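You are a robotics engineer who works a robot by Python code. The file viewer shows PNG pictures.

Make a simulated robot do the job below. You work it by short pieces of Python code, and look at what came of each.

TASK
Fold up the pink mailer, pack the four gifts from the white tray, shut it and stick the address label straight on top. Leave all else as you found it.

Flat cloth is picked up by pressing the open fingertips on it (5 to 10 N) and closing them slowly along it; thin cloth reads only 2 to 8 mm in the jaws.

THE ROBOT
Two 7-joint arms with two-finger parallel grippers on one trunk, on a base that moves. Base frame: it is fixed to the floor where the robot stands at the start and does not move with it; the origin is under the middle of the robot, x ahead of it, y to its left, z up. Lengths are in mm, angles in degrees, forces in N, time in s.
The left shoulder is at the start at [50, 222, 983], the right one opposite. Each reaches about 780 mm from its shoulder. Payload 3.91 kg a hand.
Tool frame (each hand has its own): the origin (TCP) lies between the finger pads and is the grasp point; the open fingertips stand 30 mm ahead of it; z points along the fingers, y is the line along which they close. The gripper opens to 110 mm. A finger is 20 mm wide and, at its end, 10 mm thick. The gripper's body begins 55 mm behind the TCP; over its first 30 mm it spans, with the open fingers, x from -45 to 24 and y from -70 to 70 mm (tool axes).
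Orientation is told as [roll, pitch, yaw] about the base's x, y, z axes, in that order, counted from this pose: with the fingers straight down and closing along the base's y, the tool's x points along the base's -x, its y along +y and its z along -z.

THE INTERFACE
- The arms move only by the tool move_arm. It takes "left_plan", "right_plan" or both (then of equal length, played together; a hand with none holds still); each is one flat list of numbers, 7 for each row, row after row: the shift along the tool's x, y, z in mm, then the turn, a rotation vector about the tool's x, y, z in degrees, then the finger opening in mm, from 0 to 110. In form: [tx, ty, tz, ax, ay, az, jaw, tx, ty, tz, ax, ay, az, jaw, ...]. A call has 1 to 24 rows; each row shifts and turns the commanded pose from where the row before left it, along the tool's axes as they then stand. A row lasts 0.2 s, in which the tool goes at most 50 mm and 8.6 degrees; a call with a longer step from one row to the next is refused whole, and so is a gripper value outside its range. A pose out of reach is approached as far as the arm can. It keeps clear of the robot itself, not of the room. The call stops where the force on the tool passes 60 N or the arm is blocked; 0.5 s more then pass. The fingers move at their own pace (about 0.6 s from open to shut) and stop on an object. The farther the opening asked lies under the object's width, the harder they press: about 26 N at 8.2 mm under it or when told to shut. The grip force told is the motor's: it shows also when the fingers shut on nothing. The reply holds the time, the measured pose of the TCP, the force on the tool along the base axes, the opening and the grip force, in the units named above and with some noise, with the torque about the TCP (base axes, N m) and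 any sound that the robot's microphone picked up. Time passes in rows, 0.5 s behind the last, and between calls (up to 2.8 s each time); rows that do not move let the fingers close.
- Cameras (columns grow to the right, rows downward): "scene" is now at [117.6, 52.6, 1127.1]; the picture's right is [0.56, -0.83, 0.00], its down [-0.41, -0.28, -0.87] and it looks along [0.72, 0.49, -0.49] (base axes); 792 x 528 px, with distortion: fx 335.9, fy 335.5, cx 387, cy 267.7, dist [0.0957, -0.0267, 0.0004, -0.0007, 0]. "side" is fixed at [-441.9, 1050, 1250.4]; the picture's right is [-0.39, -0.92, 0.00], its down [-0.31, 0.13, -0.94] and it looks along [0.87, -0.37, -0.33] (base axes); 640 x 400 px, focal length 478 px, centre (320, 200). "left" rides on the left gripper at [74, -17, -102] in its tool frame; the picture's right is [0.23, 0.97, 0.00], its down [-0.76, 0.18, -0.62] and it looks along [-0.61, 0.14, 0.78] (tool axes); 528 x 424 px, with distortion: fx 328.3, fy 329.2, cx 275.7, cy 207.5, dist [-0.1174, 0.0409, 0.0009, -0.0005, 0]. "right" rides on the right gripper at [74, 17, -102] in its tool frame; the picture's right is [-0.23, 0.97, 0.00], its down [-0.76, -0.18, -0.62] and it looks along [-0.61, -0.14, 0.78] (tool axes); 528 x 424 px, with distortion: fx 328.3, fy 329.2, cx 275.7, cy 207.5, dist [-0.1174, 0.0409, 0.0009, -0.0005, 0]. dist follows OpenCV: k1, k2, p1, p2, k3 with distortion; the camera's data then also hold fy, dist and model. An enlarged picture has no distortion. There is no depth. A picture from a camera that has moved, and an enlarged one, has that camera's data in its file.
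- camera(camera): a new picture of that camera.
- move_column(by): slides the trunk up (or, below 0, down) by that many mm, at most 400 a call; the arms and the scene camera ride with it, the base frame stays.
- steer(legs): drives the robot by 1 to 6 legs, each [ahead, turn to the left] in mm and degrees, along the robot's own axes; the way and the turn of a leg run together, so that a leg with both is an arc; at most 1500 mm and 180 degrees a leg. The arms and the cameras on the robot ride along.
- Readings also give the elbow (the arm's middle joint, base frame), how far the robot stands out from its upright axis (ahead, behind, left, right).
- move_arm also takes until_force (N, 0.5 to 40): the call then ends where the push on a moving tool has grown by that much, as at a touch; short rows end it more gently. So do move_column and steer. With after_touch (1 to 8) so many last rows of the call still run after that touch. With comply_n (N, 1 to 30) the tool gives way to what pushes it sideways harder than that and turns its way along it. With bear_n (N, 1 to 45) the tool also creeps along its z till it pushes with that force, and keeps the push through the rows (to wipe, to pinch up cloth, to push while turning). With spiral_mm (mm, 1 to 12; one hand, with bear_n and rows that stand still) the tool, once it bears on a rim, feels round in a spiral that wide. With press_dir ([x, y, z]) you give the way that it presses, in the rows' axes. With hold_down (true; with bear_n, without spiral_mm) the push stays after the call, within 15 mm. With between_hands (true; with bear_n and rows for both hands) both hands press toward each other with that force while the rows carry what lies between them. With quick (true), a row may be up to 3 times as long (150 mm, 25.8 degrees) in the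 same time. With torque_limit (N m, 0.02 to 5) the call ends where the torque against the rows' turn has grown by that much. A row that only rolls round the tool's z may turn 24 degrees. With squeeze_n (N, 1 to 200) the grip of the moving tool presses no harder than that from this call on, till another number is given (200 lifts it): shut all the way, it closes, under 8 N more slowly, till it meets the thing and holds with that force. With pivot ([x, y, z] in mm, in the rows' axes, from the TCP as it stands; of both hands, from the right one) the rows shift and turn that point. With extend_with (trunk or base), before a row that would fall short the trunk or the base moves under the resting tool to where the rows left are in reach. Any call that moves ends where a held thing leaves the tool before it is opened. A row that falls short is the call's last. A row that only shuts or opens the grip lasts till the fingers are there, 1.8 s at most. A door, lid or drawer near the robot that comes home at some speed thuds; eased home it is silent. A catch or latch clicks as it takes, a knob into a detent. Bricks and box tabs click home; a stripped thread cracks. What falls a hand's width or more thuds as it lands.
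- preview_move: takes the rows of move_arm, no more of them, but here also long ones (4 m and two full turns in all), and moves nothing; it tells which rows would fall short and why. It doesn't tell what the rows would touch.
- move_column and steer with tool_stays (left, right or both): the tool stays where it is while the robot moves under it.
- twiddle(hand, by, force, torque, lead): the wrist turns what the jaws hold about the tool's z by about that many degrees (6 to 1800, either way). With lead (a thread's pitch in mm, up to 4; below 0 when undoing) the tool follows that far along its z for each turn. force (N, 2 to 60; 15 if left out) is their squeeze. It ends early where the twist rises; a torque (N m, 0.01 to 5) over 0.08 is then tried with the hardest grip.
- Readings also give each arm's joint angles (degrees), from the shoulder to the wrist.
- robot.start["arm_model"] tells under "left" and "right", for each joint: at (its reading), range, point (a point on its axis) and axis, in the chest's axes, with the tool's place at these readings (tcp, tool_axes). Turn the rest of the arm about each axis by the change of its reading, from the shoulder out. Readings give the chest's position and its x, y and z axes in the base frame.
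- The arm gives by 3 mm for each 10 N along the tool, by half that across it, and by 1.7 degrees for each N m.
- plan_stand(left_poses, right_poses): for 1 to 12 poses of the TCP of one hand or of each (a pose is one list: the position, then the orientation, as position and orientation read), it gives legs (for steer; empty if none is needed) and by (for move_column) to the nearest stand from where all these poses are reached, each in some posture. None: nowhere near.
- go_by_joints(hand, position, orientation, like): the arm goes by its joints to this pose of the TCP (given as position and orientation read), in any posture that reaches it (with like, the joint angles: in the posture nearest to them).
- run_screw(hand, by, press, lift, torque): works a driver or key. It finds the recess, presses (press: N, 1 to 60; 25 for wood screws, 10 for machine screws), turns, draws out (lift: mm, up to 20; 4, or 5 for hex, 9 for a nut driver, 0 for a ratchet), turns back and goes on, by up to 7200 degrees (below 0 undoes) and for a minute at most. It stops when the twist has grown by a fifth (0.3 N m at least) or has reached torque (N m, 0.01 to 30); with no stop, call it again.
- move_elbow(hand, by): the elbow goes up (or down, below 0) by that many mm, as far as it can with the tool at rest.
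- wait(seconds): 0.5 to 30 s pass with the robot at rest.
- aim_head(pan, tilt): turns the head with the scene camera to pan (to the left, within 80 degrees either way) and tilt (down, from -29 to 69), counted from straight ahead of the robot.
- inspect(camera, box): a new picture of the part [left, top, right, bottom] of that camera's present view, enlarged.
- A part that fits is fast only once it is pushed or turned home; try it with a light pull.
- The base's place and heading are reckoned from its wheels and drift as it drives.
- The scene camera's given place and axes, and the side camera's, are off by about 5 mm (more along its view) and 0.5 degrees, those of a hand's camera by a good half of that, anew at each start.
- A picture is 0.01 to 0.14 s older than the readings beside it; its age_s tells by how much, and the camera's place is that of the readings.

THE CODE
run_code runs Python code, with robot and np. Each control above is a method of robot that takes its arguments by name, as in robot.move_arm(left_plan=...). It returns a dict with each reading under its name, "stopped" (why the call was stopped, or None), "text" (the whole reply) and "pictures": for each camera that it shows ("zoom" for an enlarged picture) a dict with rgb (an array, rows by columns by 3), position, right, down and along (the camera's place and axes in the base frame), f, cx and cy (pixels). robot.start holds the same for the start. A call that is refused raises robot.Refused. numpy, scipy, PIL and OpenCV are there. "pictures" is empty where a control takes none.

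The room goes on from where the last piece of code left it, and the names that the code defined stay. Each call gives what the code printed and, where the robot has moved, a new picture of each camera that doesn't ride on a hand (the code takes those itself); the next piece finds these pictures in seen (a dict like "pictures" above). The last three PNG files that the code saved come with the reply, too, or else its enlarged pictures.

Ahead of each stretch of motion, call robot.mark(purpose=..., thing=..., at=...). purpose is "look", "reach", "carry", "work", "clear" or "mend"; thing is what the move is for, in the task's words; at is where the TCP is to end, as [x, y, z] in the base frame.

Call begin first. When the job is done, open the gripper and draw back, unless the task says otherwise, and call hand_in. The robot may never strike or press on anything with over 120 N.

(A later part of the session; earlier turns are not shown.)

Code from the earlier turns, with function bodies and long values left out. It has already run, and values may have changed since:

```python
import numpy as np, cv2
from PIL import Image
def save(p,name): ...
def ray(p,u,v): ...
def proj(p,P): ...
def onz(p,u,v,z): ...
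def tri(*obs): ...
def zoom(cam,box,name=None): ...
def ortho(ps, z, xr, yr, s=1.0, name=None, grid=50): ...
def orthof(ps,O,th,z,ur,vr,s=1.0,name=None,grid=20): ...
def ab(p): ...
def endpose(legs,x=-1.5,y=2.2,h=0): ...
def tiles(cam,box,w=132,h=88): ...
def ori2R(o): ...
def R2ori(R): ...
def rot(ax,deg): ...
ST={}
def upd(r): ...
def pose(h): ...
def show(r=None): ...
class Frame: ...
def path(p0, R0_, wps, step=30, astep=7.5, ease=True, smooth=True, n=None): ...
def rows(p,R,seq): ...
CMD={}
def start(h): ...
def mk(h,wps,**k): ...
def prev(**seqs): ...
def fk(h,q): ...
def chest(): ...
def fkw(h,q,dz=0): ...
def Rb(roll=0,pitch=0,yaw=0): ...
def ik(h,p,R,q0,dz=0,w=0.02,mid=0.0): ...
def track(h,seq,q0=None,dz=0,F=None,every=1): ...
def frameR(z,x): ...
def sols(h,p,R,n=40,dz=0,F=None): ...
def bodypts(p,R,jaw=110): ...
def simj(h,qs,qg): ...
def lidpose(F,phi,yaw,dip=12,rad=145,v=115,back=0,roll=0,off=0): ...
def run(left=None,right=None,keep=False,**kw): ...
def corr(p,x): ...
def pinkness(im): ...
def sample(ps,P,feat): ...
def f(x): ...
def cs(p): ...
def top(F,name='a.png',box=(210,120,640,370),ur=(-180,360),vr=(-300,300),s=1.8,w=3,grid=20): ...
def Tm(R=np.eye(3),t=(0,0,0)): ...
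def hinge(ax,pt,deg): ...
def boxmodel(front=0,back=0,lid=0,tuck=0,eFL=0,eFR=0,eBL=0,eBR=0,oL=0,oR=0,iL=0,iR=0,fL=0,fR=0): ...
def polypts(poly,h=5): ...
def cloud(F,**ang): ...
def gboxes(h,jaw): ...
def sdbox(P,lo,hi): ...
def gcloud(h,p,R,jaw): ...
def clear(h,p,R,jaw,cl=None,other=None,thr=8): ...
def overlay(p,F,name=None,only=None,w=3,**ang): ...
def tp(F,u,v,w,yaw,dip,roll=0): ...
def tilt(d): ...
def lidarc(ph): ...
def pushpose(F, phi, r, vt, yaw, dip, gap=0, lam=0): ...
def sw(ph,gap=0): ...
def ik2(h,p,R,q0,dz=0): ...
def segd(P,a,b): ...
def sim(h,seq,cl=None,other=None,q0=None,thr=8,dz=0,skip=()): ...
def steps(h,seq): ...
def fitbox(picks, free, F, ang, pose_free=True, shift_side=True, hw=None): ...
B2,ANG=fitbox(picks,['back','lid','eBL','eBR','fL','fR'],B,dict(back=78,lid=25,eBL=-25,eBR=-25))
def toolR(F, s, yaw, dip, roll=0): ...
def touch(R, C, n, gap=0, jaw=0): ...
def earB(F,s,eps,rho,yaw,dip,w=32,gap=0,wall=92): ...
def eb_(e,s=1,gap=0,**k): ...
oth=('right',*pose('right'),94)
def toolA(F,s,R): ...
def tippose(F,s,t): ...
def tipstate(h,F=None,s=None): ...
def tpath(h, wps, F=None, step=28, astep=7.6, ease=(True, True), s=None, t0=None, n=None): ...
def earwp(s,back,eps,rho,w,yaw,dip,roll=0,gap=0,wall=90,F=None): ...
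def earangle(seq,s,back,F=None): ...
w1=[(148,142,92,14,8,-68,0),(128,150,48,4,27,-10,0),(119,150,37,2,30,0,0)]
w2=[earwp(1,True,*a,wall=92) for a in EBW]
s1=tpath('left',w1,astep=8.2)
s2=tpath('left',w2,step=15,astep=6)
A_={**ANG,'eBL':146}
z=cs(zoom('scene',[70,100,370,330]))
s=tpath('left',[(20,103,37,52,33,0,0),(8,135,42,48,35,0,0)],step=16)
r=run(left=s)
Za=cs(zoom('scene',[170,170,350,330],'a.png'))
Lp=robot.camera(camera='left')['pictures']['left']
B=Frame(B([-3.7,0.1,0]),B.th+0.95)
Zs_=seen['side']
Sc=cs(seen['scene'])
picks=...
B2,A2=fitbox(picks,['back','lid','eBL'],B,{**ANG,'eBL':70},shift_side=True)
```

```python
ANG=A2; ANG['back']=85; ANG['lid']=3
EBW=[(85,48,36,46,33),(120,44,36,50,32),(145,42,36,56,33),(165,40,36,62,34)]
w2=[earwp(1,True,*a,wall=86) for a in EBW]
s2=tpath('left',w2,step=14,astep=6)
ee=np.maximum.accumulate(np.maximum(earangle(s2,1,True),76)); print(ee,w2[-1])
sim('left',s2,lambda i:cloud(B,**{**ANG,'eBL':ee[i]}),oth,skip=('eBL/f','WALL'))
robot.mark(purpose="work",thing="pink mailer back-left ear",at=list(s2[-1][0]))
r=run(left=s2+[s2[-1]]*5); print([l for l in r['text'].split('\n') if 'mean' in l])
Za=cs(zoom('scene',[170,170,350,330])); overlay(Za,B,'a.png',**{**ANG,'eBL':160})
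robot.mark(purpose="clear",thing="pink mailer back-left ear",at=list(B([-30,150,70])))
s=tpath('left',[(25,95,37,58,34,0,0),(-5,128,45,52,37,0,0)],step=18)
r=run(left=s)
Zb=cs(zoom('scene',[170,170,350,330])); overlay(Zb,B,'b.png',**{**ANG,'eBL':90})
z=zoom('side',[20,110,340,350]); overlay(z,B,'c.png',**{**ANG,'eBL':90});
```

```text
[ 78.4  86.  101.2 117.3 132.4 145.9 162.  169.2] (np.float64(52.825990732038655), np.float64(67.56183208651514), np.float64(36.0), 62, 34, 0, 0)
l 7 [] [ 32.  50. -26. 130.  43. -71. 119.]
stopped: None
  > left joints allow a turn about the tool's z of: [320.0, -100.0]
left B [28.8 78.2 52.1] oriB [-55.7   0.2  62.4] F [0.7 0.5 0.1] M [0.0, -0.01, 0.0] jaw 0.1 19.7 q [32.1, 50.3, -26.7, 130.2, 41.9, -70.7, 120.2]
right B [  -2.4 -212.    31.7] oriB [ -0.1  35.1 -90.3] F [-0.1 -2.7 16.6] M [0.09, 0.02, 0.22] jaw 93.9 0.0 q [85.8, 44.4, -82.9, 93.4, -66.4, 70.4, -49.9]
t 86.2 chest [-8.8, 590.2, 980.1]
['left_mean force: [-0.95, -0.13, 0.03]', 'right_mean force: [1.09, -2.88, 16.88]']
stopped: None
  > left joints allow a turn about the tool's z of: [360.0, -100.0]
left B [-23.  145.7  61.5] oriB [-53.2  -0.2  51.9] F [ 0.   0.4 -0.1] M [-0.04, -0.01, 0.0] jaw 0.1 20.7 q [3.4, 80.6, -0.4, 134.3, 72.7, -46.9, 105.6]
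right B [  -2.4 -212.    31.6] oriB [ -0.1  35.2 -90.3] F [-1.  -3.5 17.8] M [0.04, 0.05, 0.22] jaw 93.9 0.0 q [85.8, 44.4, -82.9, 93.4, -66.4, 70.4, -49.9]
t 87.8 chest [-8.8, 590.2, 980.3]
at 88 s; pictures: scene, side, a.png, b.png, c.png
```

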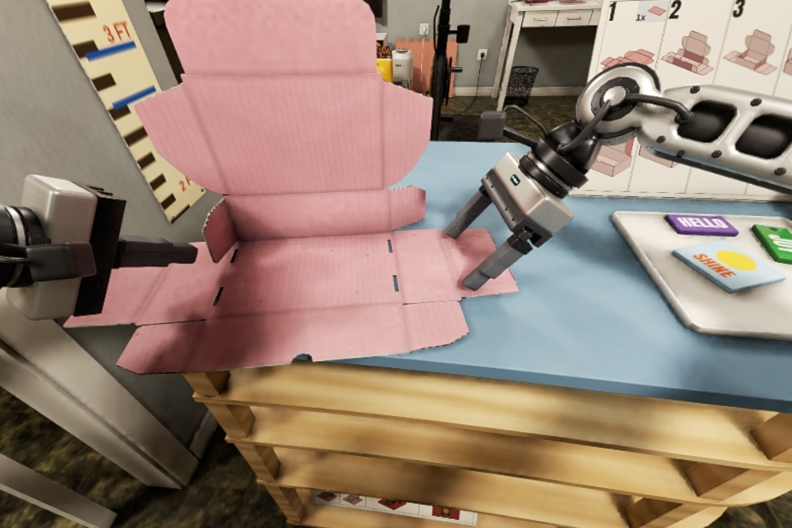

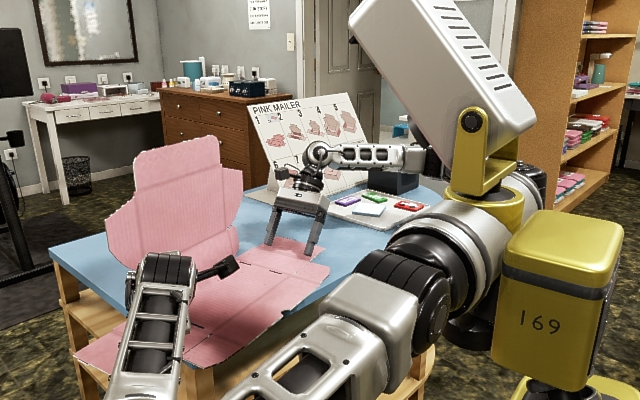

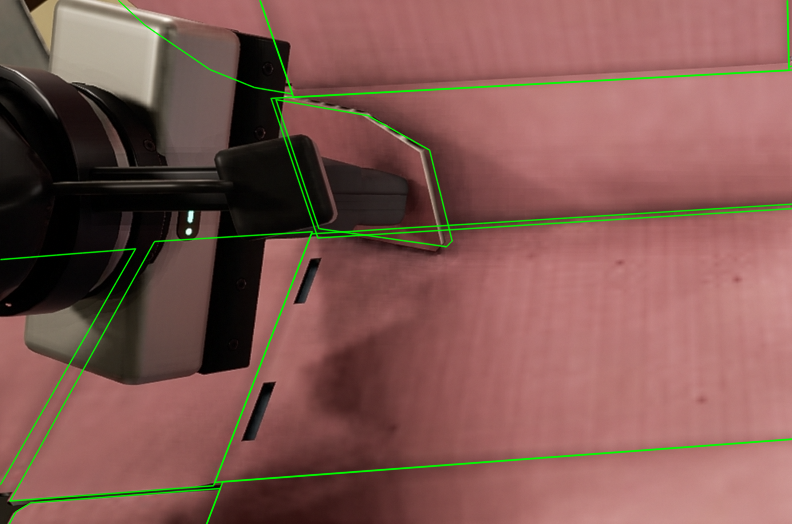

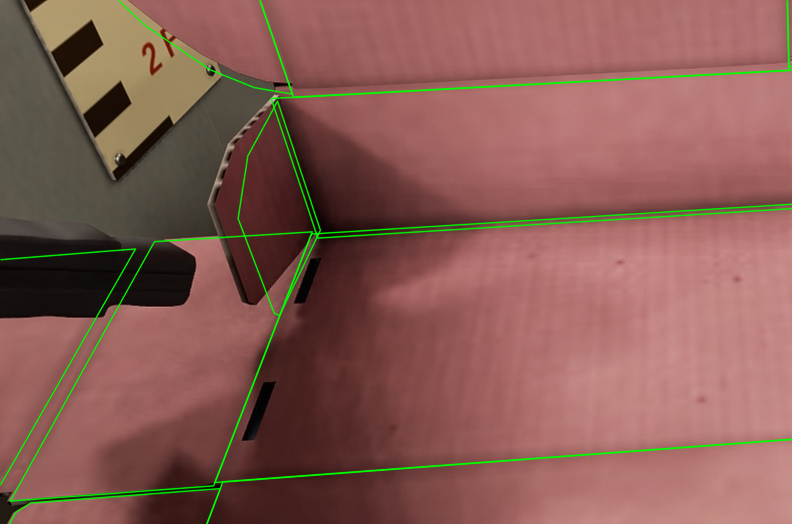

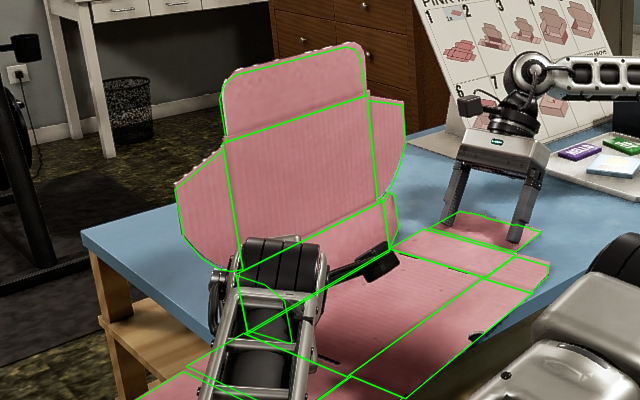

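```python
zb0=zoom('scene',[170,170,350,330]); zs0=zoom('side',[80,120,280,300])
r=robot.wait(seconds=6); upd(r)
zb1=zoom('scene',[170,170,350,330]); zs1=zoom('side',[80,120,280,300])
def diff(a,b,name):
    A=cv2.cvtColor(np.asarray(a['rgb']).astype(np.uint8),cv2.COLOR_RGB2GRAY); C=cv2.cvtColor(np.asarray(b['rgb']).astype(np.uint8),cv2.COLOR_RGB2GRAY)
    Image.fromarray(np.stack([A,C,C],-1)).save(name)
diff(zb0,zb1,'a.png'); diff(zs0,zs1,'b.png')
```

```text
at 94 s; pictures: scene, side, a.png, b.png
```

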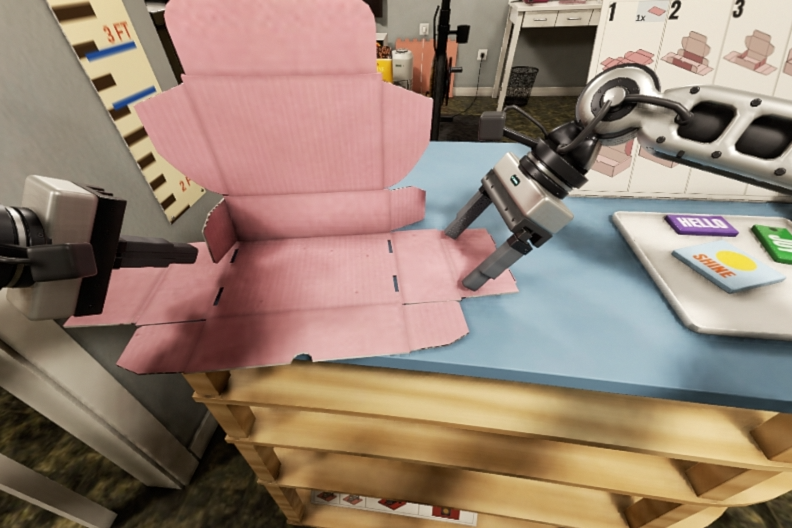

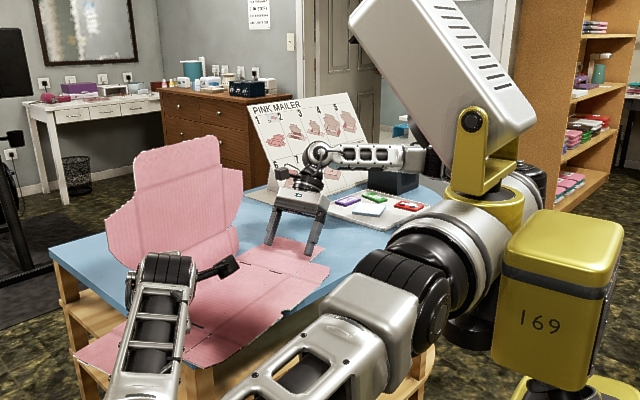

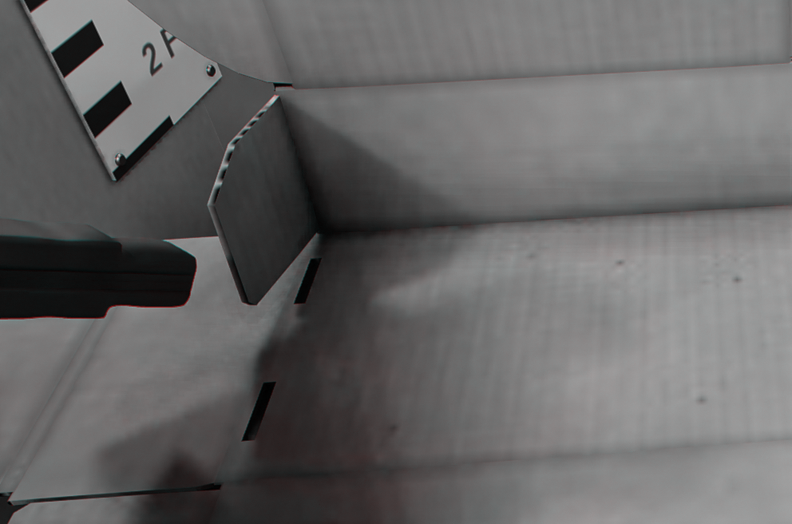

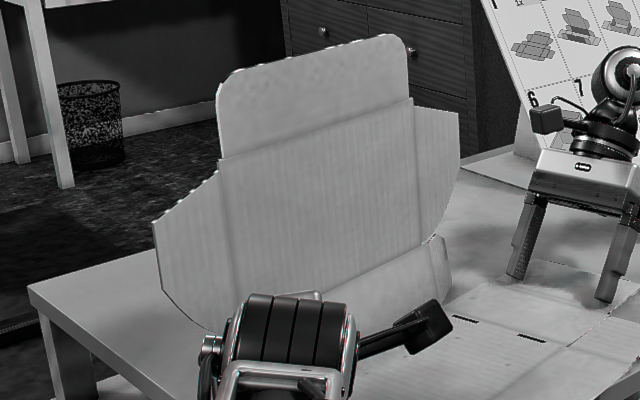

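```python
ANG.update(back=80,lid=6,eBL=82,fL=0,fR=0)
DZ=70
Rp=Rb(0,15,-90); print(B.R.T@Rp)
def pinchR(jaw,ui=-66.5,v=-50,w=3):
    # inner pad at u=ui, lowest tip edge at (v,w)
    return B([ui-jaw/2,v,w])-Rp@np.array([-9,0,29.7])
up=np.array([0,0,DZ*1.])
CMD['right']=(pose('right')[0]+up,pose('right')[1]); CMD['left']=(pose('left')[0]+up,pose('left')[1])
sR=mk('right',[(pinchR(88)+B.R@np.array([10,-25,45]),Rb(0,18,-90),88),(pinchR(88)+[0,0,4],Rp,88)],step=30)
wl=[(-110,135,75,42,37,0,0),(-165,85,15,36,36,0,0),(-152,72,-18,35,35,0,0)]
sL=tpath('left',wl,step=32)
cl=cloud(B,**ANG); n=max(len(sR),len(sL)); print(len(sR),len(sL))
pad=lambda s,i:s[min(i,len(s)-1)]
qr=sim('right',sR,cl,lambda i:('left',*pad(sL,i)),dz=DZ,skip=('table/f',))
ql=sim('left',sL,cl,lambda i:('right',*pad(sR,i)),dz=DZ)
wl2=[(-130,62,-15,35,35,0,0),(-122,62,3,35,35,0,0),(-110,62,22,35,35,0,0),(-96,62,36,35,35,0,0)]
s2=tpath('left',wl2,t0=wl[-1],step=10)
def wallangle(seq,h='left'):
    out=[]
    for p,R,j in seq:
        P=B.inv(np.concatenate([v for k,v in gcloud(h,p,R,0).items() if k[0] in'fF'])); a=-70.5-P[:,0]; b=P[:,2]-1.5; m=(np.hypot(a,b)<67)
        out.append(np.degrees(np.arctan2(b[m],a[m])).max()+1.5 if m.any() else -99)
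    return np.array(out)
wa=np.maximum(wallangle(s2),0); print(wa)
sim('left',s2,lambda i:cloud(B,**ANG,front=wa[i]),('right',*sR[-1]),ql,dz=DZ,skip=('front/f',))
CMD.clear()
```

```text
[[-0.   1.  -0. ]
 [ 1.   0.   0.3]
 [ 0.3  0.  -1. ]]
9 9
r 8 ['base/f+ 4', 'front/f+ 5'] [ 91.  16. -97. 108. -89.  68.  -4.]
l 0 ['j4=137'] 
l 1 ['j4=141'] 
l 2 ['j4=144'] 
l 3 ['j4=144', 'ERR 7'] 
l 4 ['j4=144', 'ERR 14'] 
l 5 ['j4=144', 'ERR 21'] 
l 6 ['j4=144', 'ERR 23'] 
l 7 ['j4=144', 'ERR 14'] 
l 8 ['front/f- 7', 'j4=144', 'ERR 6'] [-30.  11.  21. 144.  65. -80.  43.]
[ 0.   0.  17.  25.2 33.7 42.2 45.4 54.6 67.4 73.3]
l 0 ['j4=144', 'ERR 5'] 
l 1 ['j4=144', 'ERR 3'] 
l 2 ['front/F- -1', 'eFL/body 7', 'table/f- 8', 'j4=144'] 
l 3 ['front/F- -2', 'eFL/body 5', 'table/f+ 7', 'table/f- 3', 'j4=144'] 
l 4 ['front/F- -1', 'eFL/body 7', 'table/f+ 5', 'table/f- 5', 'j4=144', 'ERR 3'] 
l 5 ['front/F- 0', 'table/f+ 4', 'j4=144', 'ERR 4'] 
l 6 ['front/F- -2', 'j4=144', 'ERR 3'] 
l 7 ['front/F- -1', 'j4=144', 'ERR 3'] 
l 8 ['j4=144'] 
l 9 ['j4=144'] [ -8.  13.  17. 144.  60. -93.  60.]
at 94 s; pictures: none, as the robot has not moved
```

```python
DZ=120; up=np.array([0,0,DZ*1.])
def plans():
    sR=mk('right',[(pinchR(88)+B.R@np.array([10,-20,50]),Rb(0,18,-90),88),(pinchR(88)+[0,0,4],Rp,88)],step=32)
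    sL=tpath('left',wl,step=34); return sR,sL
wl=[(-115,125,90,42,38,0,0),(-165,82,15,39,37,0,0),(-152,74,-17,38,37,0,0)]
CMD['right']=(pose('right')[0]+up,pose('right')[1]); CMD['left']=(pose('left')[0]+up,pose('left')[1])
sR,sL=plans(); print(len(sR),len(sL))
qr=sim('right',sR,cl,lambda i:('left',*pad(sL,i)),dz=DZ,skip=('table/f',))
ql=sim('left',sL,cl,lambda i:('right',*pad(sR,i)),dz=DZ)
wl2=[(-135,66,-13,38,37,0,0),(-128,66,4,38,37,0,0),(-114,66,24,38,37,0,0),(-96,66,38,38,37,0,0)]
s2=tpath('left',wl2,t0=wl[-1],step=10)
wa=np.maximum(wallangle(s2),0); print(wa)
sim('left',s2,lambda i:cloud(B,**ANG,front=wa[i]),('right',*sR[-1]),ql,dz=DZ,skip=('front/f','front/F'))
CMD.clear()
```

```text
9 9
r 8 ['base/f+ 4', 'front/f+ 5'] [  86.   16. -101.  106.  -96.   65.   -4.]
l 0 ['j4=137'] 
l 1 ['j4=141'] 
l 2 ['j4=144'] 
l 3 ['j4=144', 'ERR 6'] 
l 4 ['j4=144', 'ERR 11'] 
l 5 ['j4=144', 'ERR 15'] 
l 6 ['j4=144', 'ERR 14'] 
l 7 ['j4=144'] 
l 8 ['front/f- 7', 'j4=141'] [-40.  30.   9. 141.  58. -53.  53.]
[ 0.   0.  11.5 20.2 28.9 37.7 46.4 56.4 68.3 74.1]
l 0 ['j4=140'] 
l 1 ['j4=140'] 
l 2 ['j4=140'] 
l 3 ['j4=141'] 
l 4 ['j4=142'] 
l 5 ['j4=142'] 
l 6 ['j4=142'] 
l 7 ['j4=142'] 
l 8 ['j4=141'] 
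l 9 ['j4=141'] [-20.  34.   7. 141.  58. -66.  68.]
at 94 s; pictures: none, as the robot has not moved
```

```python
robot.mark(purpose="reach",thing="pink mailer front wall",at=list(pinchR(88)))
r=robot.move_column(by=130); show(r); DZ=0
top(B,'c.png',box=(90,220,540,420),ur=(-160,100),vr=(-280,280),s=2);
wl=[(-95,125,80,32,37,0,0),(-163,84,10,35,36,0,0),(-152,74,-17,38,37,0,0)]
sR,sL=plans(); print(len(sR),len(sL))
qr=sim('right',sR,cl,lambda i:('left',*pad(sL,i)),skip=('table/f',))
ql=sim('left',sL,cl,lambda i:('right',*pad(sR,i)))
prev(left=sL+[sL[-1]]*(len(sR)-len(sL)),right=sR+[sR[-1]]*(len(sL)-len(sR)));
```

```text
stopped: None
left B [-21.  144.4 189.7] oriB [-53.   -0.1  51.9] F [0.5 0.4 0.2] M [-0.01, 0.01, -0.03] jaw 0.1 20.9 q [3.0, 80.4, -0.3, 134.3, 72.4, -47.0, 105.6]
right B [  -3.2 -211.2  151. ] oriB [ -0.8  34.5 -90.8] F [-0.5 -1.1 -0.3] M [-0.01, 0.0, -0.03] jaw 94.0 0.1 q [85.3, 44.2, -84.2, 93.5, -67.0, 69.5, -49.7]
t 96.1 chest [-6.7, 590.3, 1112.8]
9 9
r 8 ['base/f+ 4', 'front/f+ 5'] [  85.   15. -102.  106.  -98.   64.   -4.]
l 4 ['j4=138'] 
l 5 ['j4=141'] 
l 6 ['j4=143'] 
l 7 ['j4=141'] 
l 8 ['front/f- 7', 'j4=139'] [-42.  33.   7. 139.  57. -48.  53.]
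{'left': 9, 'right': 9} every row is in reach
at 96 s; pictures: scene, side, c.png
```

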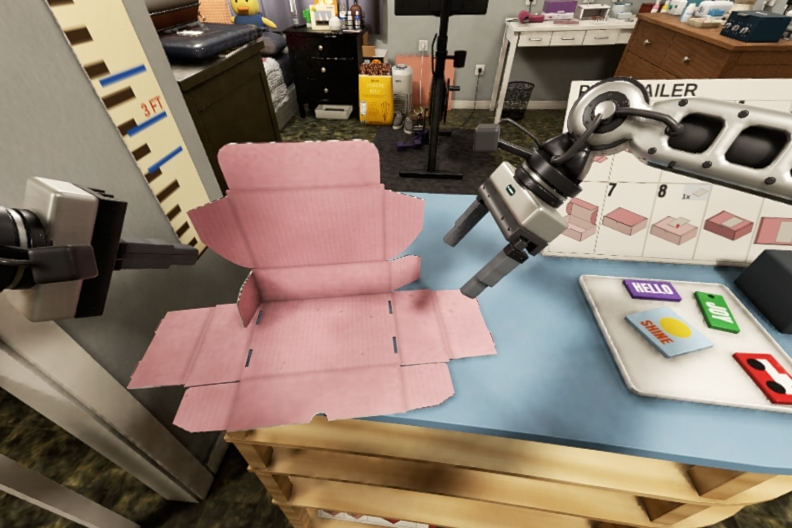

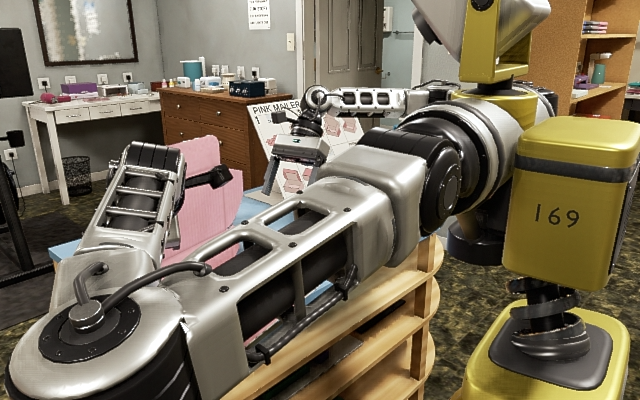

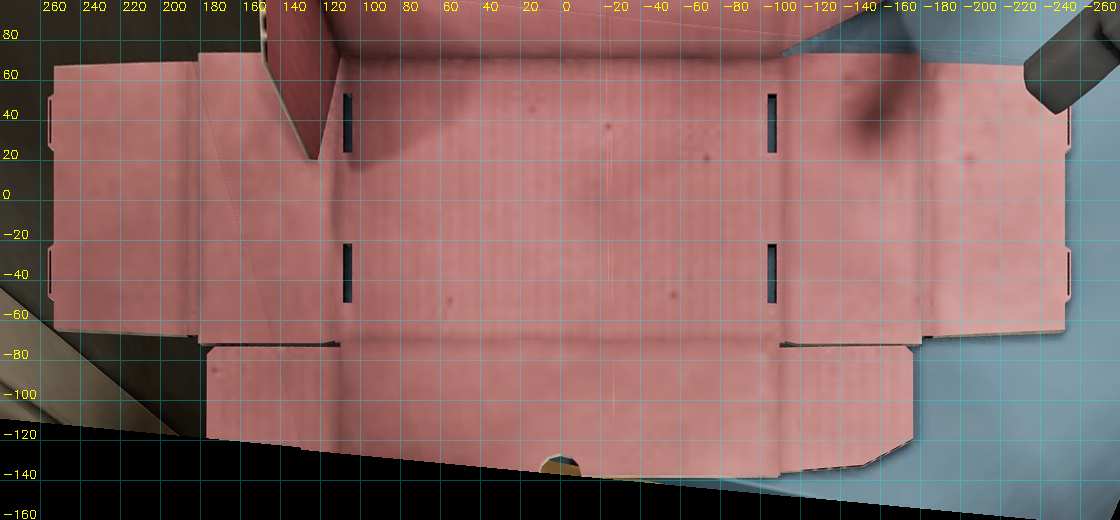

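```python
Ztray1=cs(zoom('scene',[570,255,792,415])); Zcard1=cs(zoom('scene',[660,180,792,268]))
B=Frame(B([1,0,0]),B.th); Rp=Rb(0,15,-90); cl=cloud(B,**ANG)
sR,sL=plans()
r=run(left=sL,right=sR); print(tipstate('left'),B.inv(ST['left_elbow']))
z=cs(zoom('scene',[120,260,460,490])); overlay(z,B,'a.png',**ANG);
Lp=robot.camera(camera='right')['pictures']['right']; overlay(Lp,B,'b.png',**ANG)
Lp=robot.camera(camera='left')['pictures']['left']; overlay(Lp,B,'c.png',**ANG);
```

```text
stopped: None
  > left joints allow a turn about the tool's z of: [330.0, -140.0]
  > right joints allow a turn about the tool's z of: [180.0, -160.0]
left B [-168.    93.     2.5] oriB [-52.9  -0.1  37.8] F [ 0.2 -0.   0. ] M [0.0, 0.03, 0.01] jaw 0.1 20.6 q [-42.1, 38.6, 4.7, 138.9, 56.3, -43.3, 57.7]
right B [-113.2  -48.    40.9] oriB [ -0.1  15.2 -90.3] F [-0.5  0.6 -0.5] M [0.01, -0.02, 0.04] jaw 88.5 0.0 q [84.2, 15.7, -101.2, 106.0, -97.9, 64.1, -3.8]
t 98.9 chest [-6.5, 589.6, 1114.5]
[-153.3   74.1  -15.6   37.9   37.1    0.1] [-512.   349.6  128.4]
at 99 s; pictures: scene, side, a.png, b.png, c.png
```

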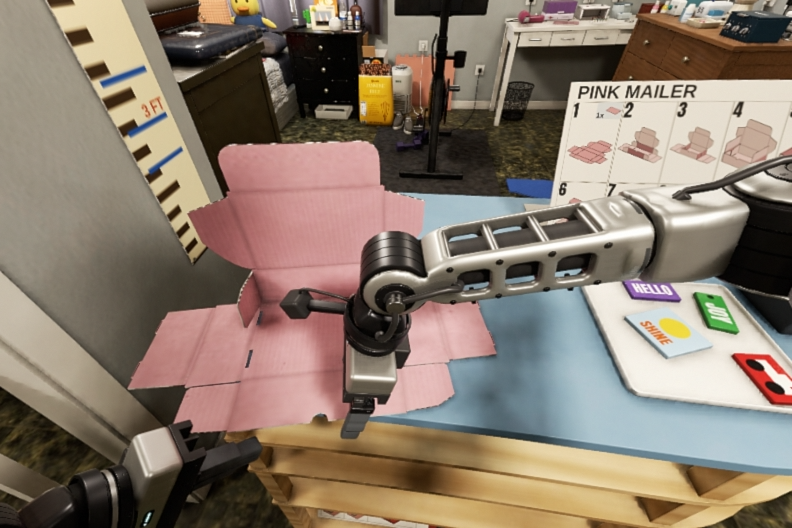

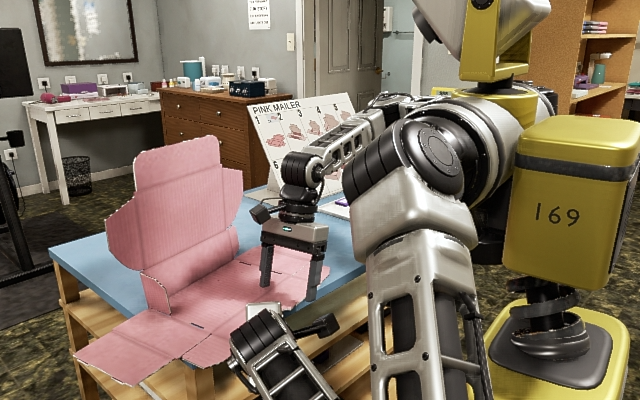

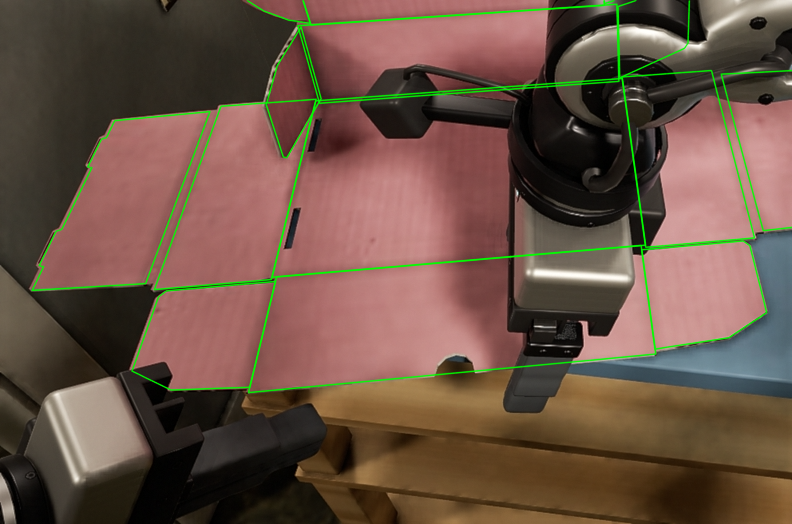

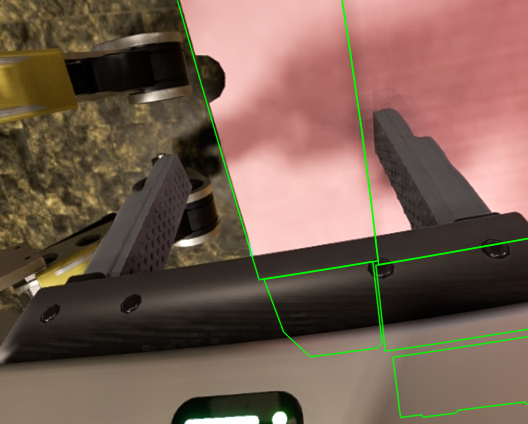

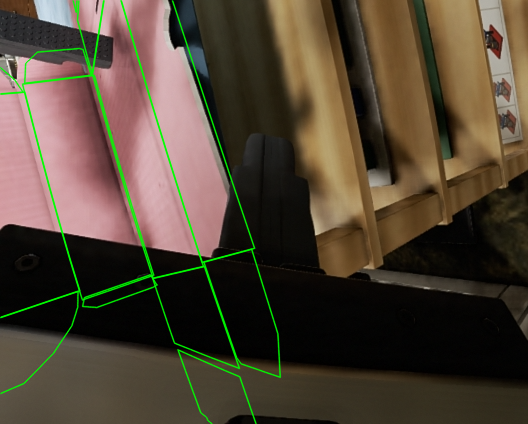

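```python
p,R=pose('right'); pt=pinchR(88.5,ui=-66); print(B.inv(pt))
dn=Rp.T@np.array([0,0,-1.]); dnR=[round(float(x),3) for x in dn]
robot.mark(purpose="work",thing="pink mailer front wall",at=list(pt))
r=run(right=[(pt+[0,0,3],Rp,88),(pt+[0,0,1],Rp,88),(pt+[0,0,1],Rp,88),(pt+[0,0,1],Rp,88),(pt+[0,0,1],Rp,88)],bear_n=16,press_dir=dnR,hold_down=True)
s2=tpath('left',wl2,step=10)
r=run(left=s2)
z=cs(zoom('scene',[120,260,460,490])); overlay(z,B,'a.png',**ANG,front=74);
Lp=robot.camera(camera='right')['pictures']['right']; overlay(Lp,B,'b.png',**ANG,front=74)
print(proj(z,B(tipstate('left')[:3])))
```

```text
[-110.3  -49.    34. ]
stopped: None
  > right joints allow a turn about the tool's z of: [180.0, -160.0]
left B [-168.7   93.4    2.7] oriB [-52.9  -0.2  37.8] F [ 0.8  0.2 -0.4] M [0.03, -0.01, 0.02] jaw 0.1 20.5 q [-42.2, 38.7, 4.8, 138.8, 56.5, -43.2, 57.5]
right B [-110.8  -49.1   31.4] oriB [  1.4  14.9 -89.7] F [-6.  -3.8 16.3] M [0.24, -0.51, -0.14] jaw 87.2 0.0 q [83.6, 15.4, -102.2, 105.6, -100.2, 63.5, -3.4]
t 100.1 chest [-8.1, 590.0, 1113.8]
stopped: None
  > left joints allow a turn about the tool's z of: [290.0, -120.0]
left B [-110.8   85.8   55.8] oriB [-52.4   0.1  38.1] F [-4.2  1.7 -2.4] M [-0.03, 0.11, 0.0] jaw 0.1 20.9 q [-22.2, 41.1, 3.1, 139.2, 57.2, -57.4, 70.9]
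right B [-104.5  -49.1   31.1] oriB [  2.5  15.1 -89.5] F [ 4.8 -2.2 17.3] M [0.46, -0.82, -0.08] jaw 89.4 3.1 q [83.6, 15.5, -102.3, 105.3, -101.3, 63.0, -3.5]
t 102.5 chest [-7.7, 590.5, 1113.8]
[[326.3 279. ]]
at 103 s; pictures: scene, side, a.png, b.png
```

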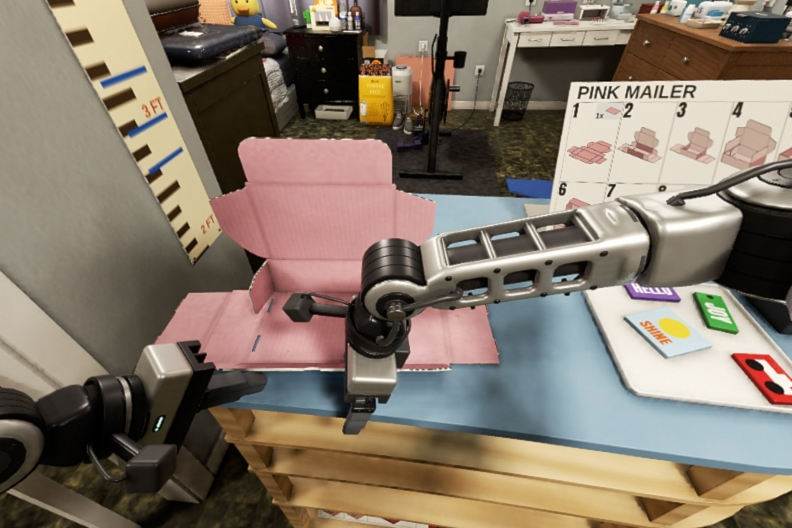

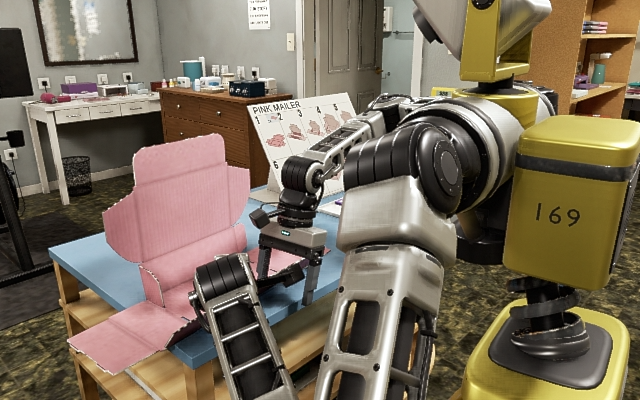

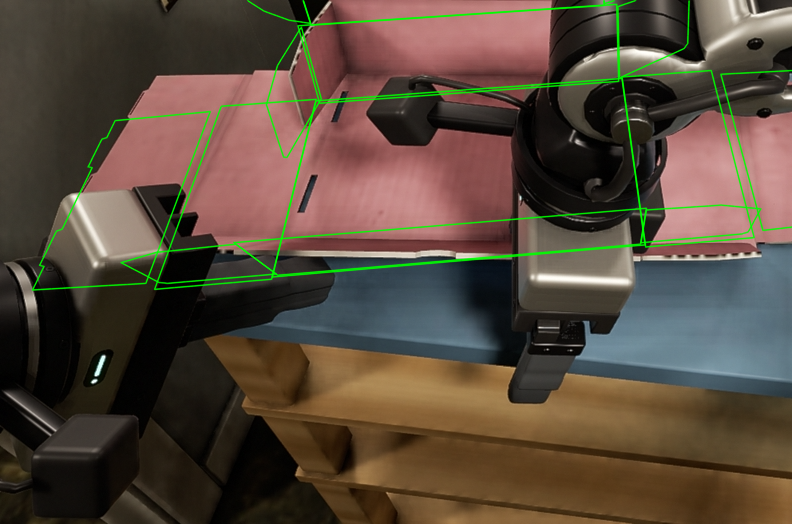

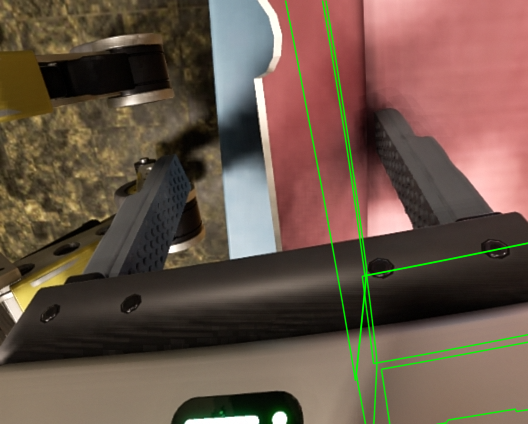

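```python
Za=cs(zoom('scene',[140,270,360,416],'a.png')); Zb=cs(zoom('scene',[340,280,520,400],'b.png'))
```

```text
at 103 s; pictures: a.png, b.png
```

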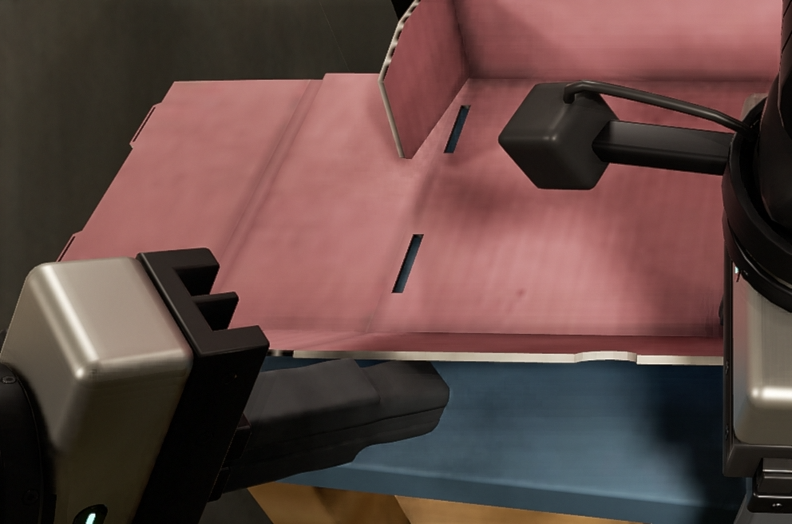

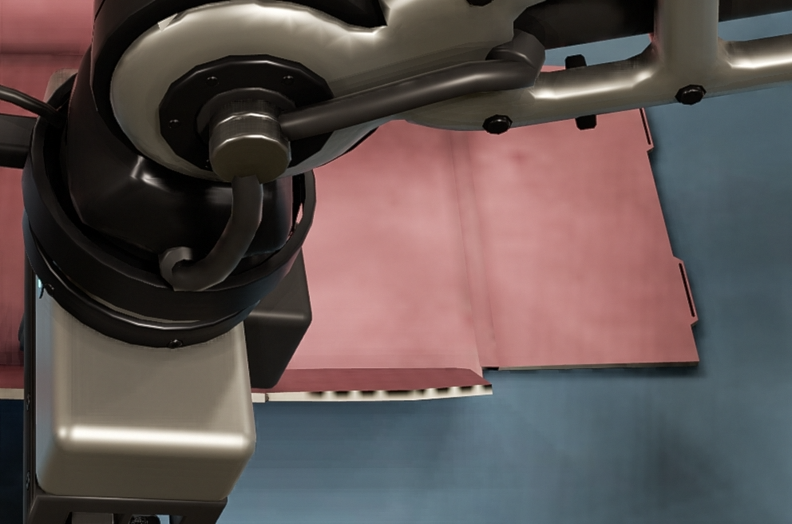

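```python
picks=[(Za,(457,128),'base',(37.3,105.7)),(Za,(407,263),'base',(-37.3,105.7)),(Za,(174,82),'iL',(65.5,251.5)),(Zb,(697,362),'iR',(-65.5,-251.5)),(Za,(575,355),'front',(-138.3,10.5)),(Za,(637,355),'front',(-138.3,-10.5)),(Za,(293,351),'front',(-138.3,109.3)),(Zb,(266,393),'front',(-138.3,-109.3))]
B2,A2=fitbox(picks,['front'],B,{**ANG,'front':55})
print(B2.inv(pose('right')[0]),tipstate('left',B2))
overlay(Lp,B2,'a.png',**A2);
```

```text
dpose [13.3 -7.5 -6.5] side [-0.  0.  0.] {'front': 51.8}
res [0.8 0.6 1.1 0.8 0.1 0.6 0.1 0.5]
[-112.4  -54.6   31.1] [-117.2   61.9   37.5   44.5   37.6   -0.1]
at 103 s; pictures: a.png
```

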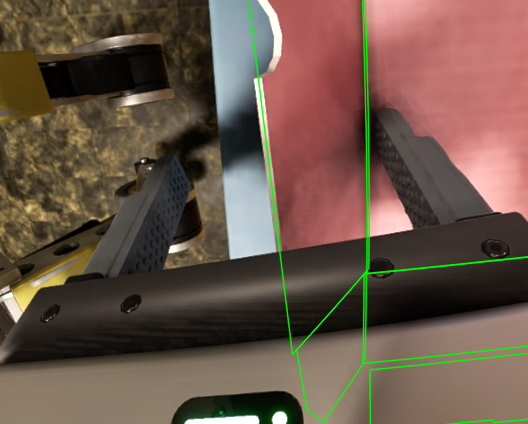

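```python
Bo=B; B=B2; ANG=A2
jaws=[88,72,56,46,38,30,22,14,6,0,0,0]
lead=[72,56,46,38,30,22,14,6,3,3,3,3]
rr=[]; last=88
for j,l in zip(jaws,lead):
    rr+=[0,(last-l)/2,0,0,0,0,j]; last=l
p,R=pose('left')
dl=[(0,0,0),(0,0,0),(2,0,1.5),(7,0,4.5),(12,0,7),(16,0,9),(16,0,9),(10,5,9),(0,15,9),(-8,30,9),(-10,40,9),(-10,44,9)]
ll=rows(p,R,[(p+B.R@np.array(d,float),R,0) for d in dl])
robot.mark(purpose="work",thing="pink mailer front wall",at=list(Bo([-68,-49,32])))
r=upd(robot.move_arm(left_plan=ll,right_plan=rr)); show(r)
Za=cs(zoom('scene',[120,260,460,490])); overlay(Za,Bo,'a.png',**{**ANG,'front':90});
Lp=robot.camera(camera='right')['pictures']['right']; overlay(Lp,Bo,'b.png',**{**ANG,'front':90});
```

```text
stopped: None
  > left joints allow a turn about the tool's z of: [260.0, -130.0]
  > right joints allow a turn about the tool's z of: [190.0, -150.0]
left B [-144.8  123.    67. ] oriB [-52.8   0.2  44.6] F [-0.1  0.5 -0.7] M [0.0, -0.02, 0.02] jaw 0.1 20.3 q [-31.8, 44.4, 17.0, 138.4, 70.8, -55.3, 62.4]
right B [-73.7 -50.4  34. ] oriB [  0.8  15.5 -84.4] F [-1.  -3.4 20.6] M [0.17, -0.18, -0.53] jaw 4.6 26.3 q [83.0, 14.2, -100.2, 95.6, -95.4, 63.6, -12.6]
t 105.4 chest [-8.0, 590.0, 1113.8]
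at 105 s; pictures: scene, side, a.png, b.png
```

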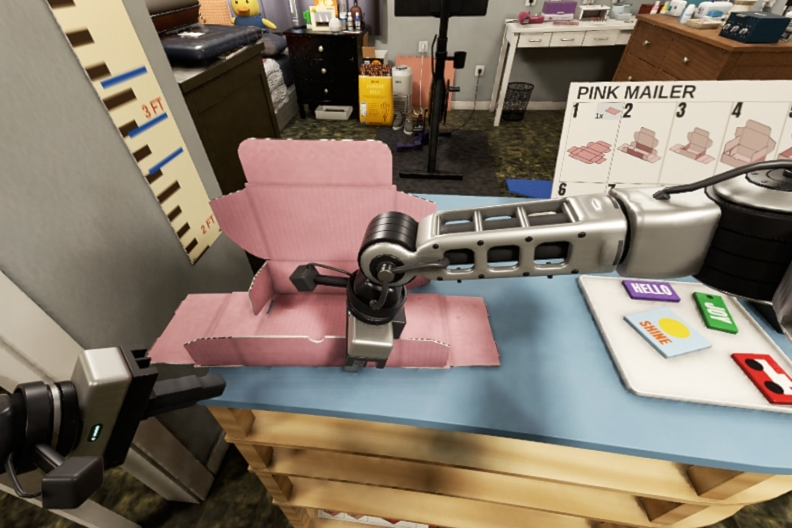

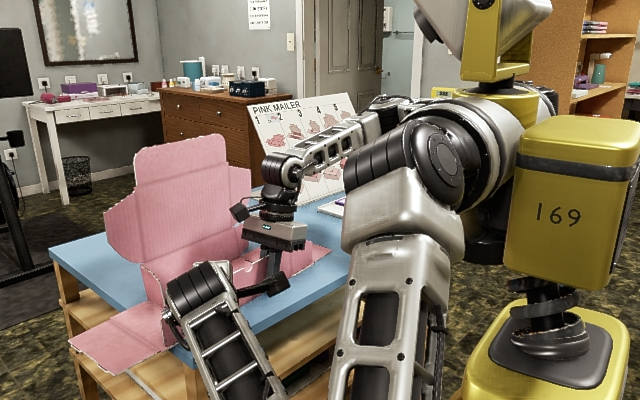

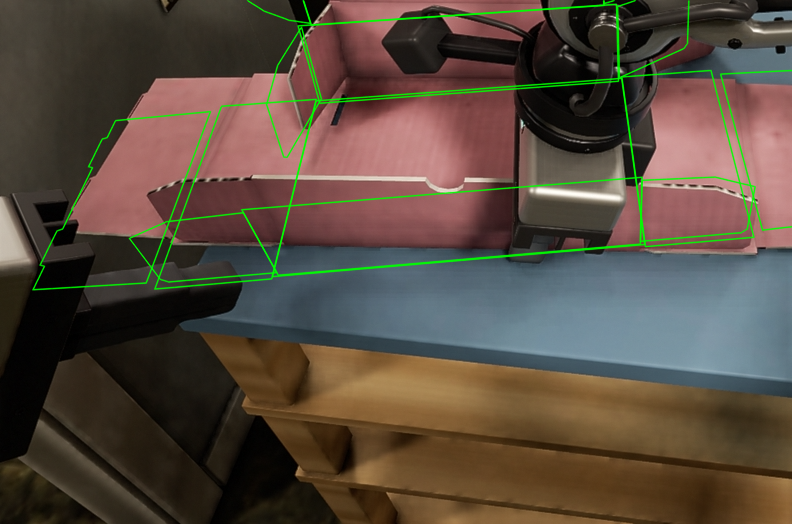

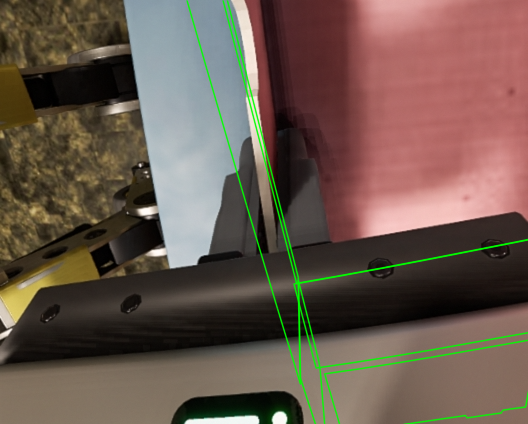

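```python
p,R=pose('right'); ax=R.T@np.array([0,0,1.])
rr=[]
for d in(-2.5,-3,-1): rr+=[0,0,0,*(ax*d).round(3),0]
r=upd(robot.move_arm(right_plan=[float(x) for x in rr]+[0,0,0,0,0,0,0]*2)); show(r)
Za=cs(zoom('scene',[140,255,360,401],'a.png')); Zb=cs(zoom('scene',[340,270,520,390],'b.png'))
```

```text
stopped: None
  > right joints allow a turn about the tool's z of: [180.0, -160.0]
left B [-143.5  122.2   66.7] oriB [-52.8   0.2  44.6] F [-0.3 -0.2  0.2] M [-0.02, -0.02, -0.03] jaw 0.1 20.3 q [-31.7, 44.5, 17.1, 138.3, 70.9, -55.3, 62.4]
right B [-74.2 -50.4  34. ] oriB [  1.1  15.5 -89.6] F [-2.6 -4.  19.8] M [0.1, -0.12, 0.05] jaw 2.6 20.8 q [83.2, 14.3, -100.5, 96.9, -97.7, 63.4, -5.4]
t 106.5 chest [-8.0, 589.9, 1113.8]
at 107 s; pictures: scene, side, a.png, b.png
```

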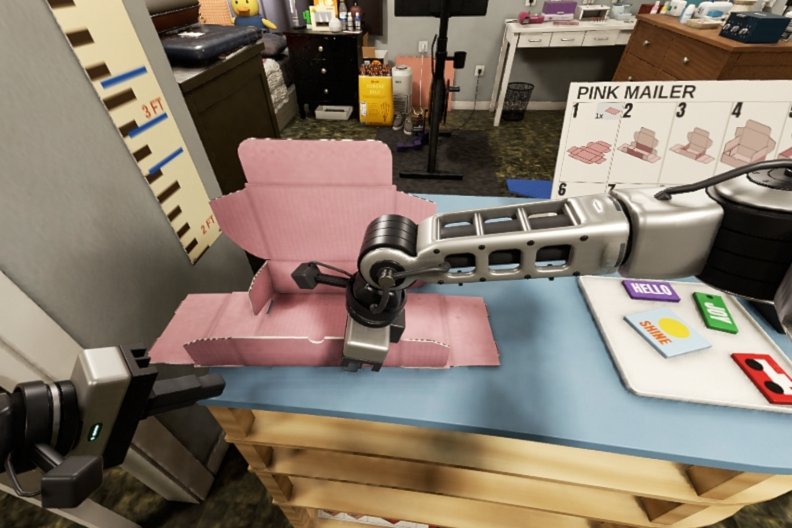

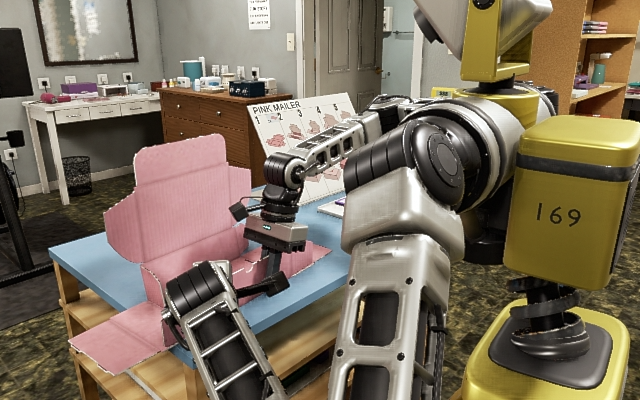

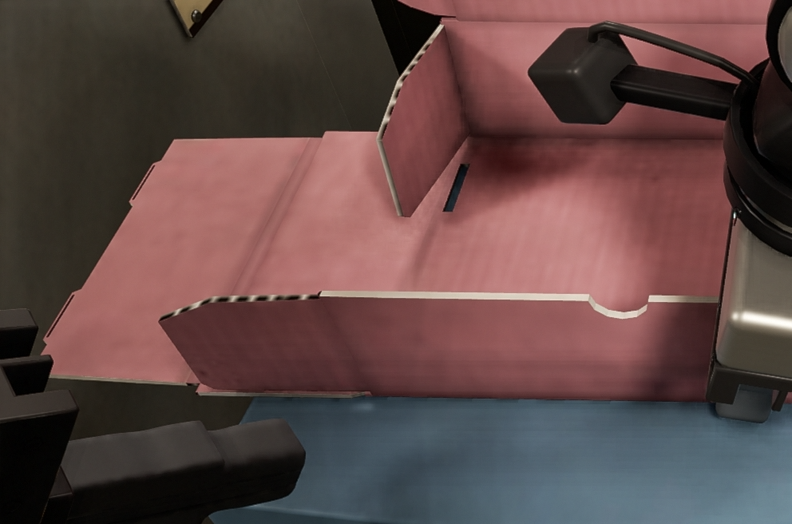

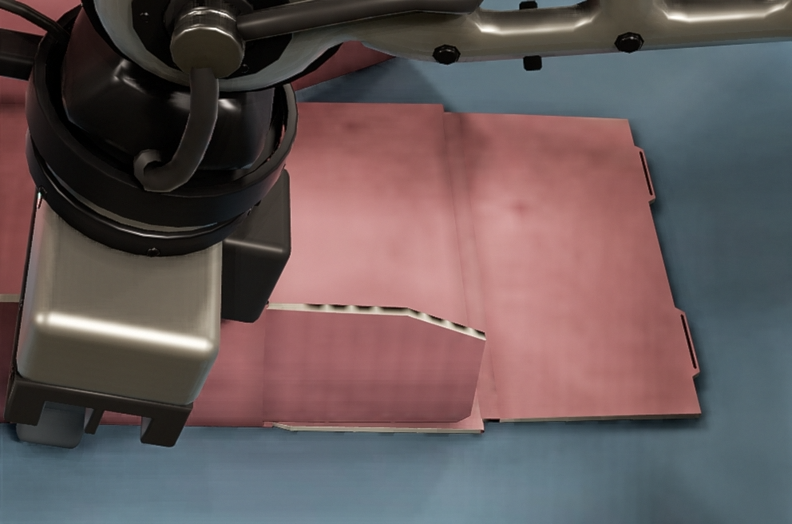

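```python
picks=[(Za,(456,187),'base',(37.3,105.7)),(Za,(174,140),'iL',(65.5,251.5)),(Zb,(701,412),'iR',(-65.5,-251.5)),(Zb,(628,119),'iR',(65.5,-251.5)),(Zb,(443,105),'oR',(72,-179.5)),(Za,(324,131),'oL',(72,179.5)),
(Za,(589,294),'front',(-138.3,11)),(Za,(649,296),'front',(-138.3,-11)),(Za,(321,291),'front',(-138.3,109.3)),(Zb,(269,304),'front',(-138.3,-109.3)),(Za,(160,316),'eFL',(-120.5,175.5)),
(Za,(443,25),'back',(136.5,109.3)),(Za,(380,141),'eBL',(120.5,175.5)),(Za,(400,213),'eBL',(77,175.5,0)),(Za,(402,78),'eBL',(133,151))]
B2,A2=fitbox(picks,['front','back','eBL','eFL'],B,{**ANG,'front':90,'eFL':0})
B=B2; ANG=A2; print(B.inv(pose('right')[0]),B.th,ab(B.o))
oth=('right',*pose('right'),3)
EF=[(0,44,36,30,42),(45,44,36,18,44),(90,44,34,2,47),(130,42,30,-14,52),(170,40,28,-24,56)]
w2=[earwp(1,False,*a) for a in EF]; print(np.array(w2).round(0))
w1=[(-100,150,38,33,41,0,0)]
s1=tpath('left',w1+w2,step=17,astep=6)
ee=np.maximum.accumulate(np.maximum(earangle(s1,1,False),0)); print(ee)
sim('left',s1,lambda i:cloud(B,**{**ANG,'eFL':ee[i]}),oth,skip=('eFL/f','eFL/F'),thr=10)
prev(left=s1);
```

```text
dpose [-3.3 -0.8 -0.2] side [-0.  0. -0.] {'front': 88.2, 'back': 80.6, 'eBL': 82.0, 'eFL': -0.2}
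res [0.7 1.5 1.2 1.3 1.6 2.  0.7 0.3 0.4 1.7 1.2 0.6 1.8 1.8 1.3]
[-70.7 -49.8  34. ] 29.084354425455974 [ 134.  -145.9]
[[-83. 154.  36.  30.  42.   0.   0.]
 [-51. 145.  36.  18.  44.   0.   0.]
 [-25. 118.  34.   2.  47.   0.   0.]
 [-27.  89.  30. -14.  52.   0.   0.]
 [-51.  74.  28. -24.  56.   0.   0.]]
[  0.    0.    0.    0.    0.   15.9  35.2  52.3  69.2  83.8  97.1 112.3
 125.6 137.8 159.6 171.4]
l 0 ['j4=136'] 
l 15 ['front/f- 7'] [ 45.  44. -43.  92.  93. -96.  11.]
{'left': 16} every row is in reach
at 107 s; pictures: scene, side
```

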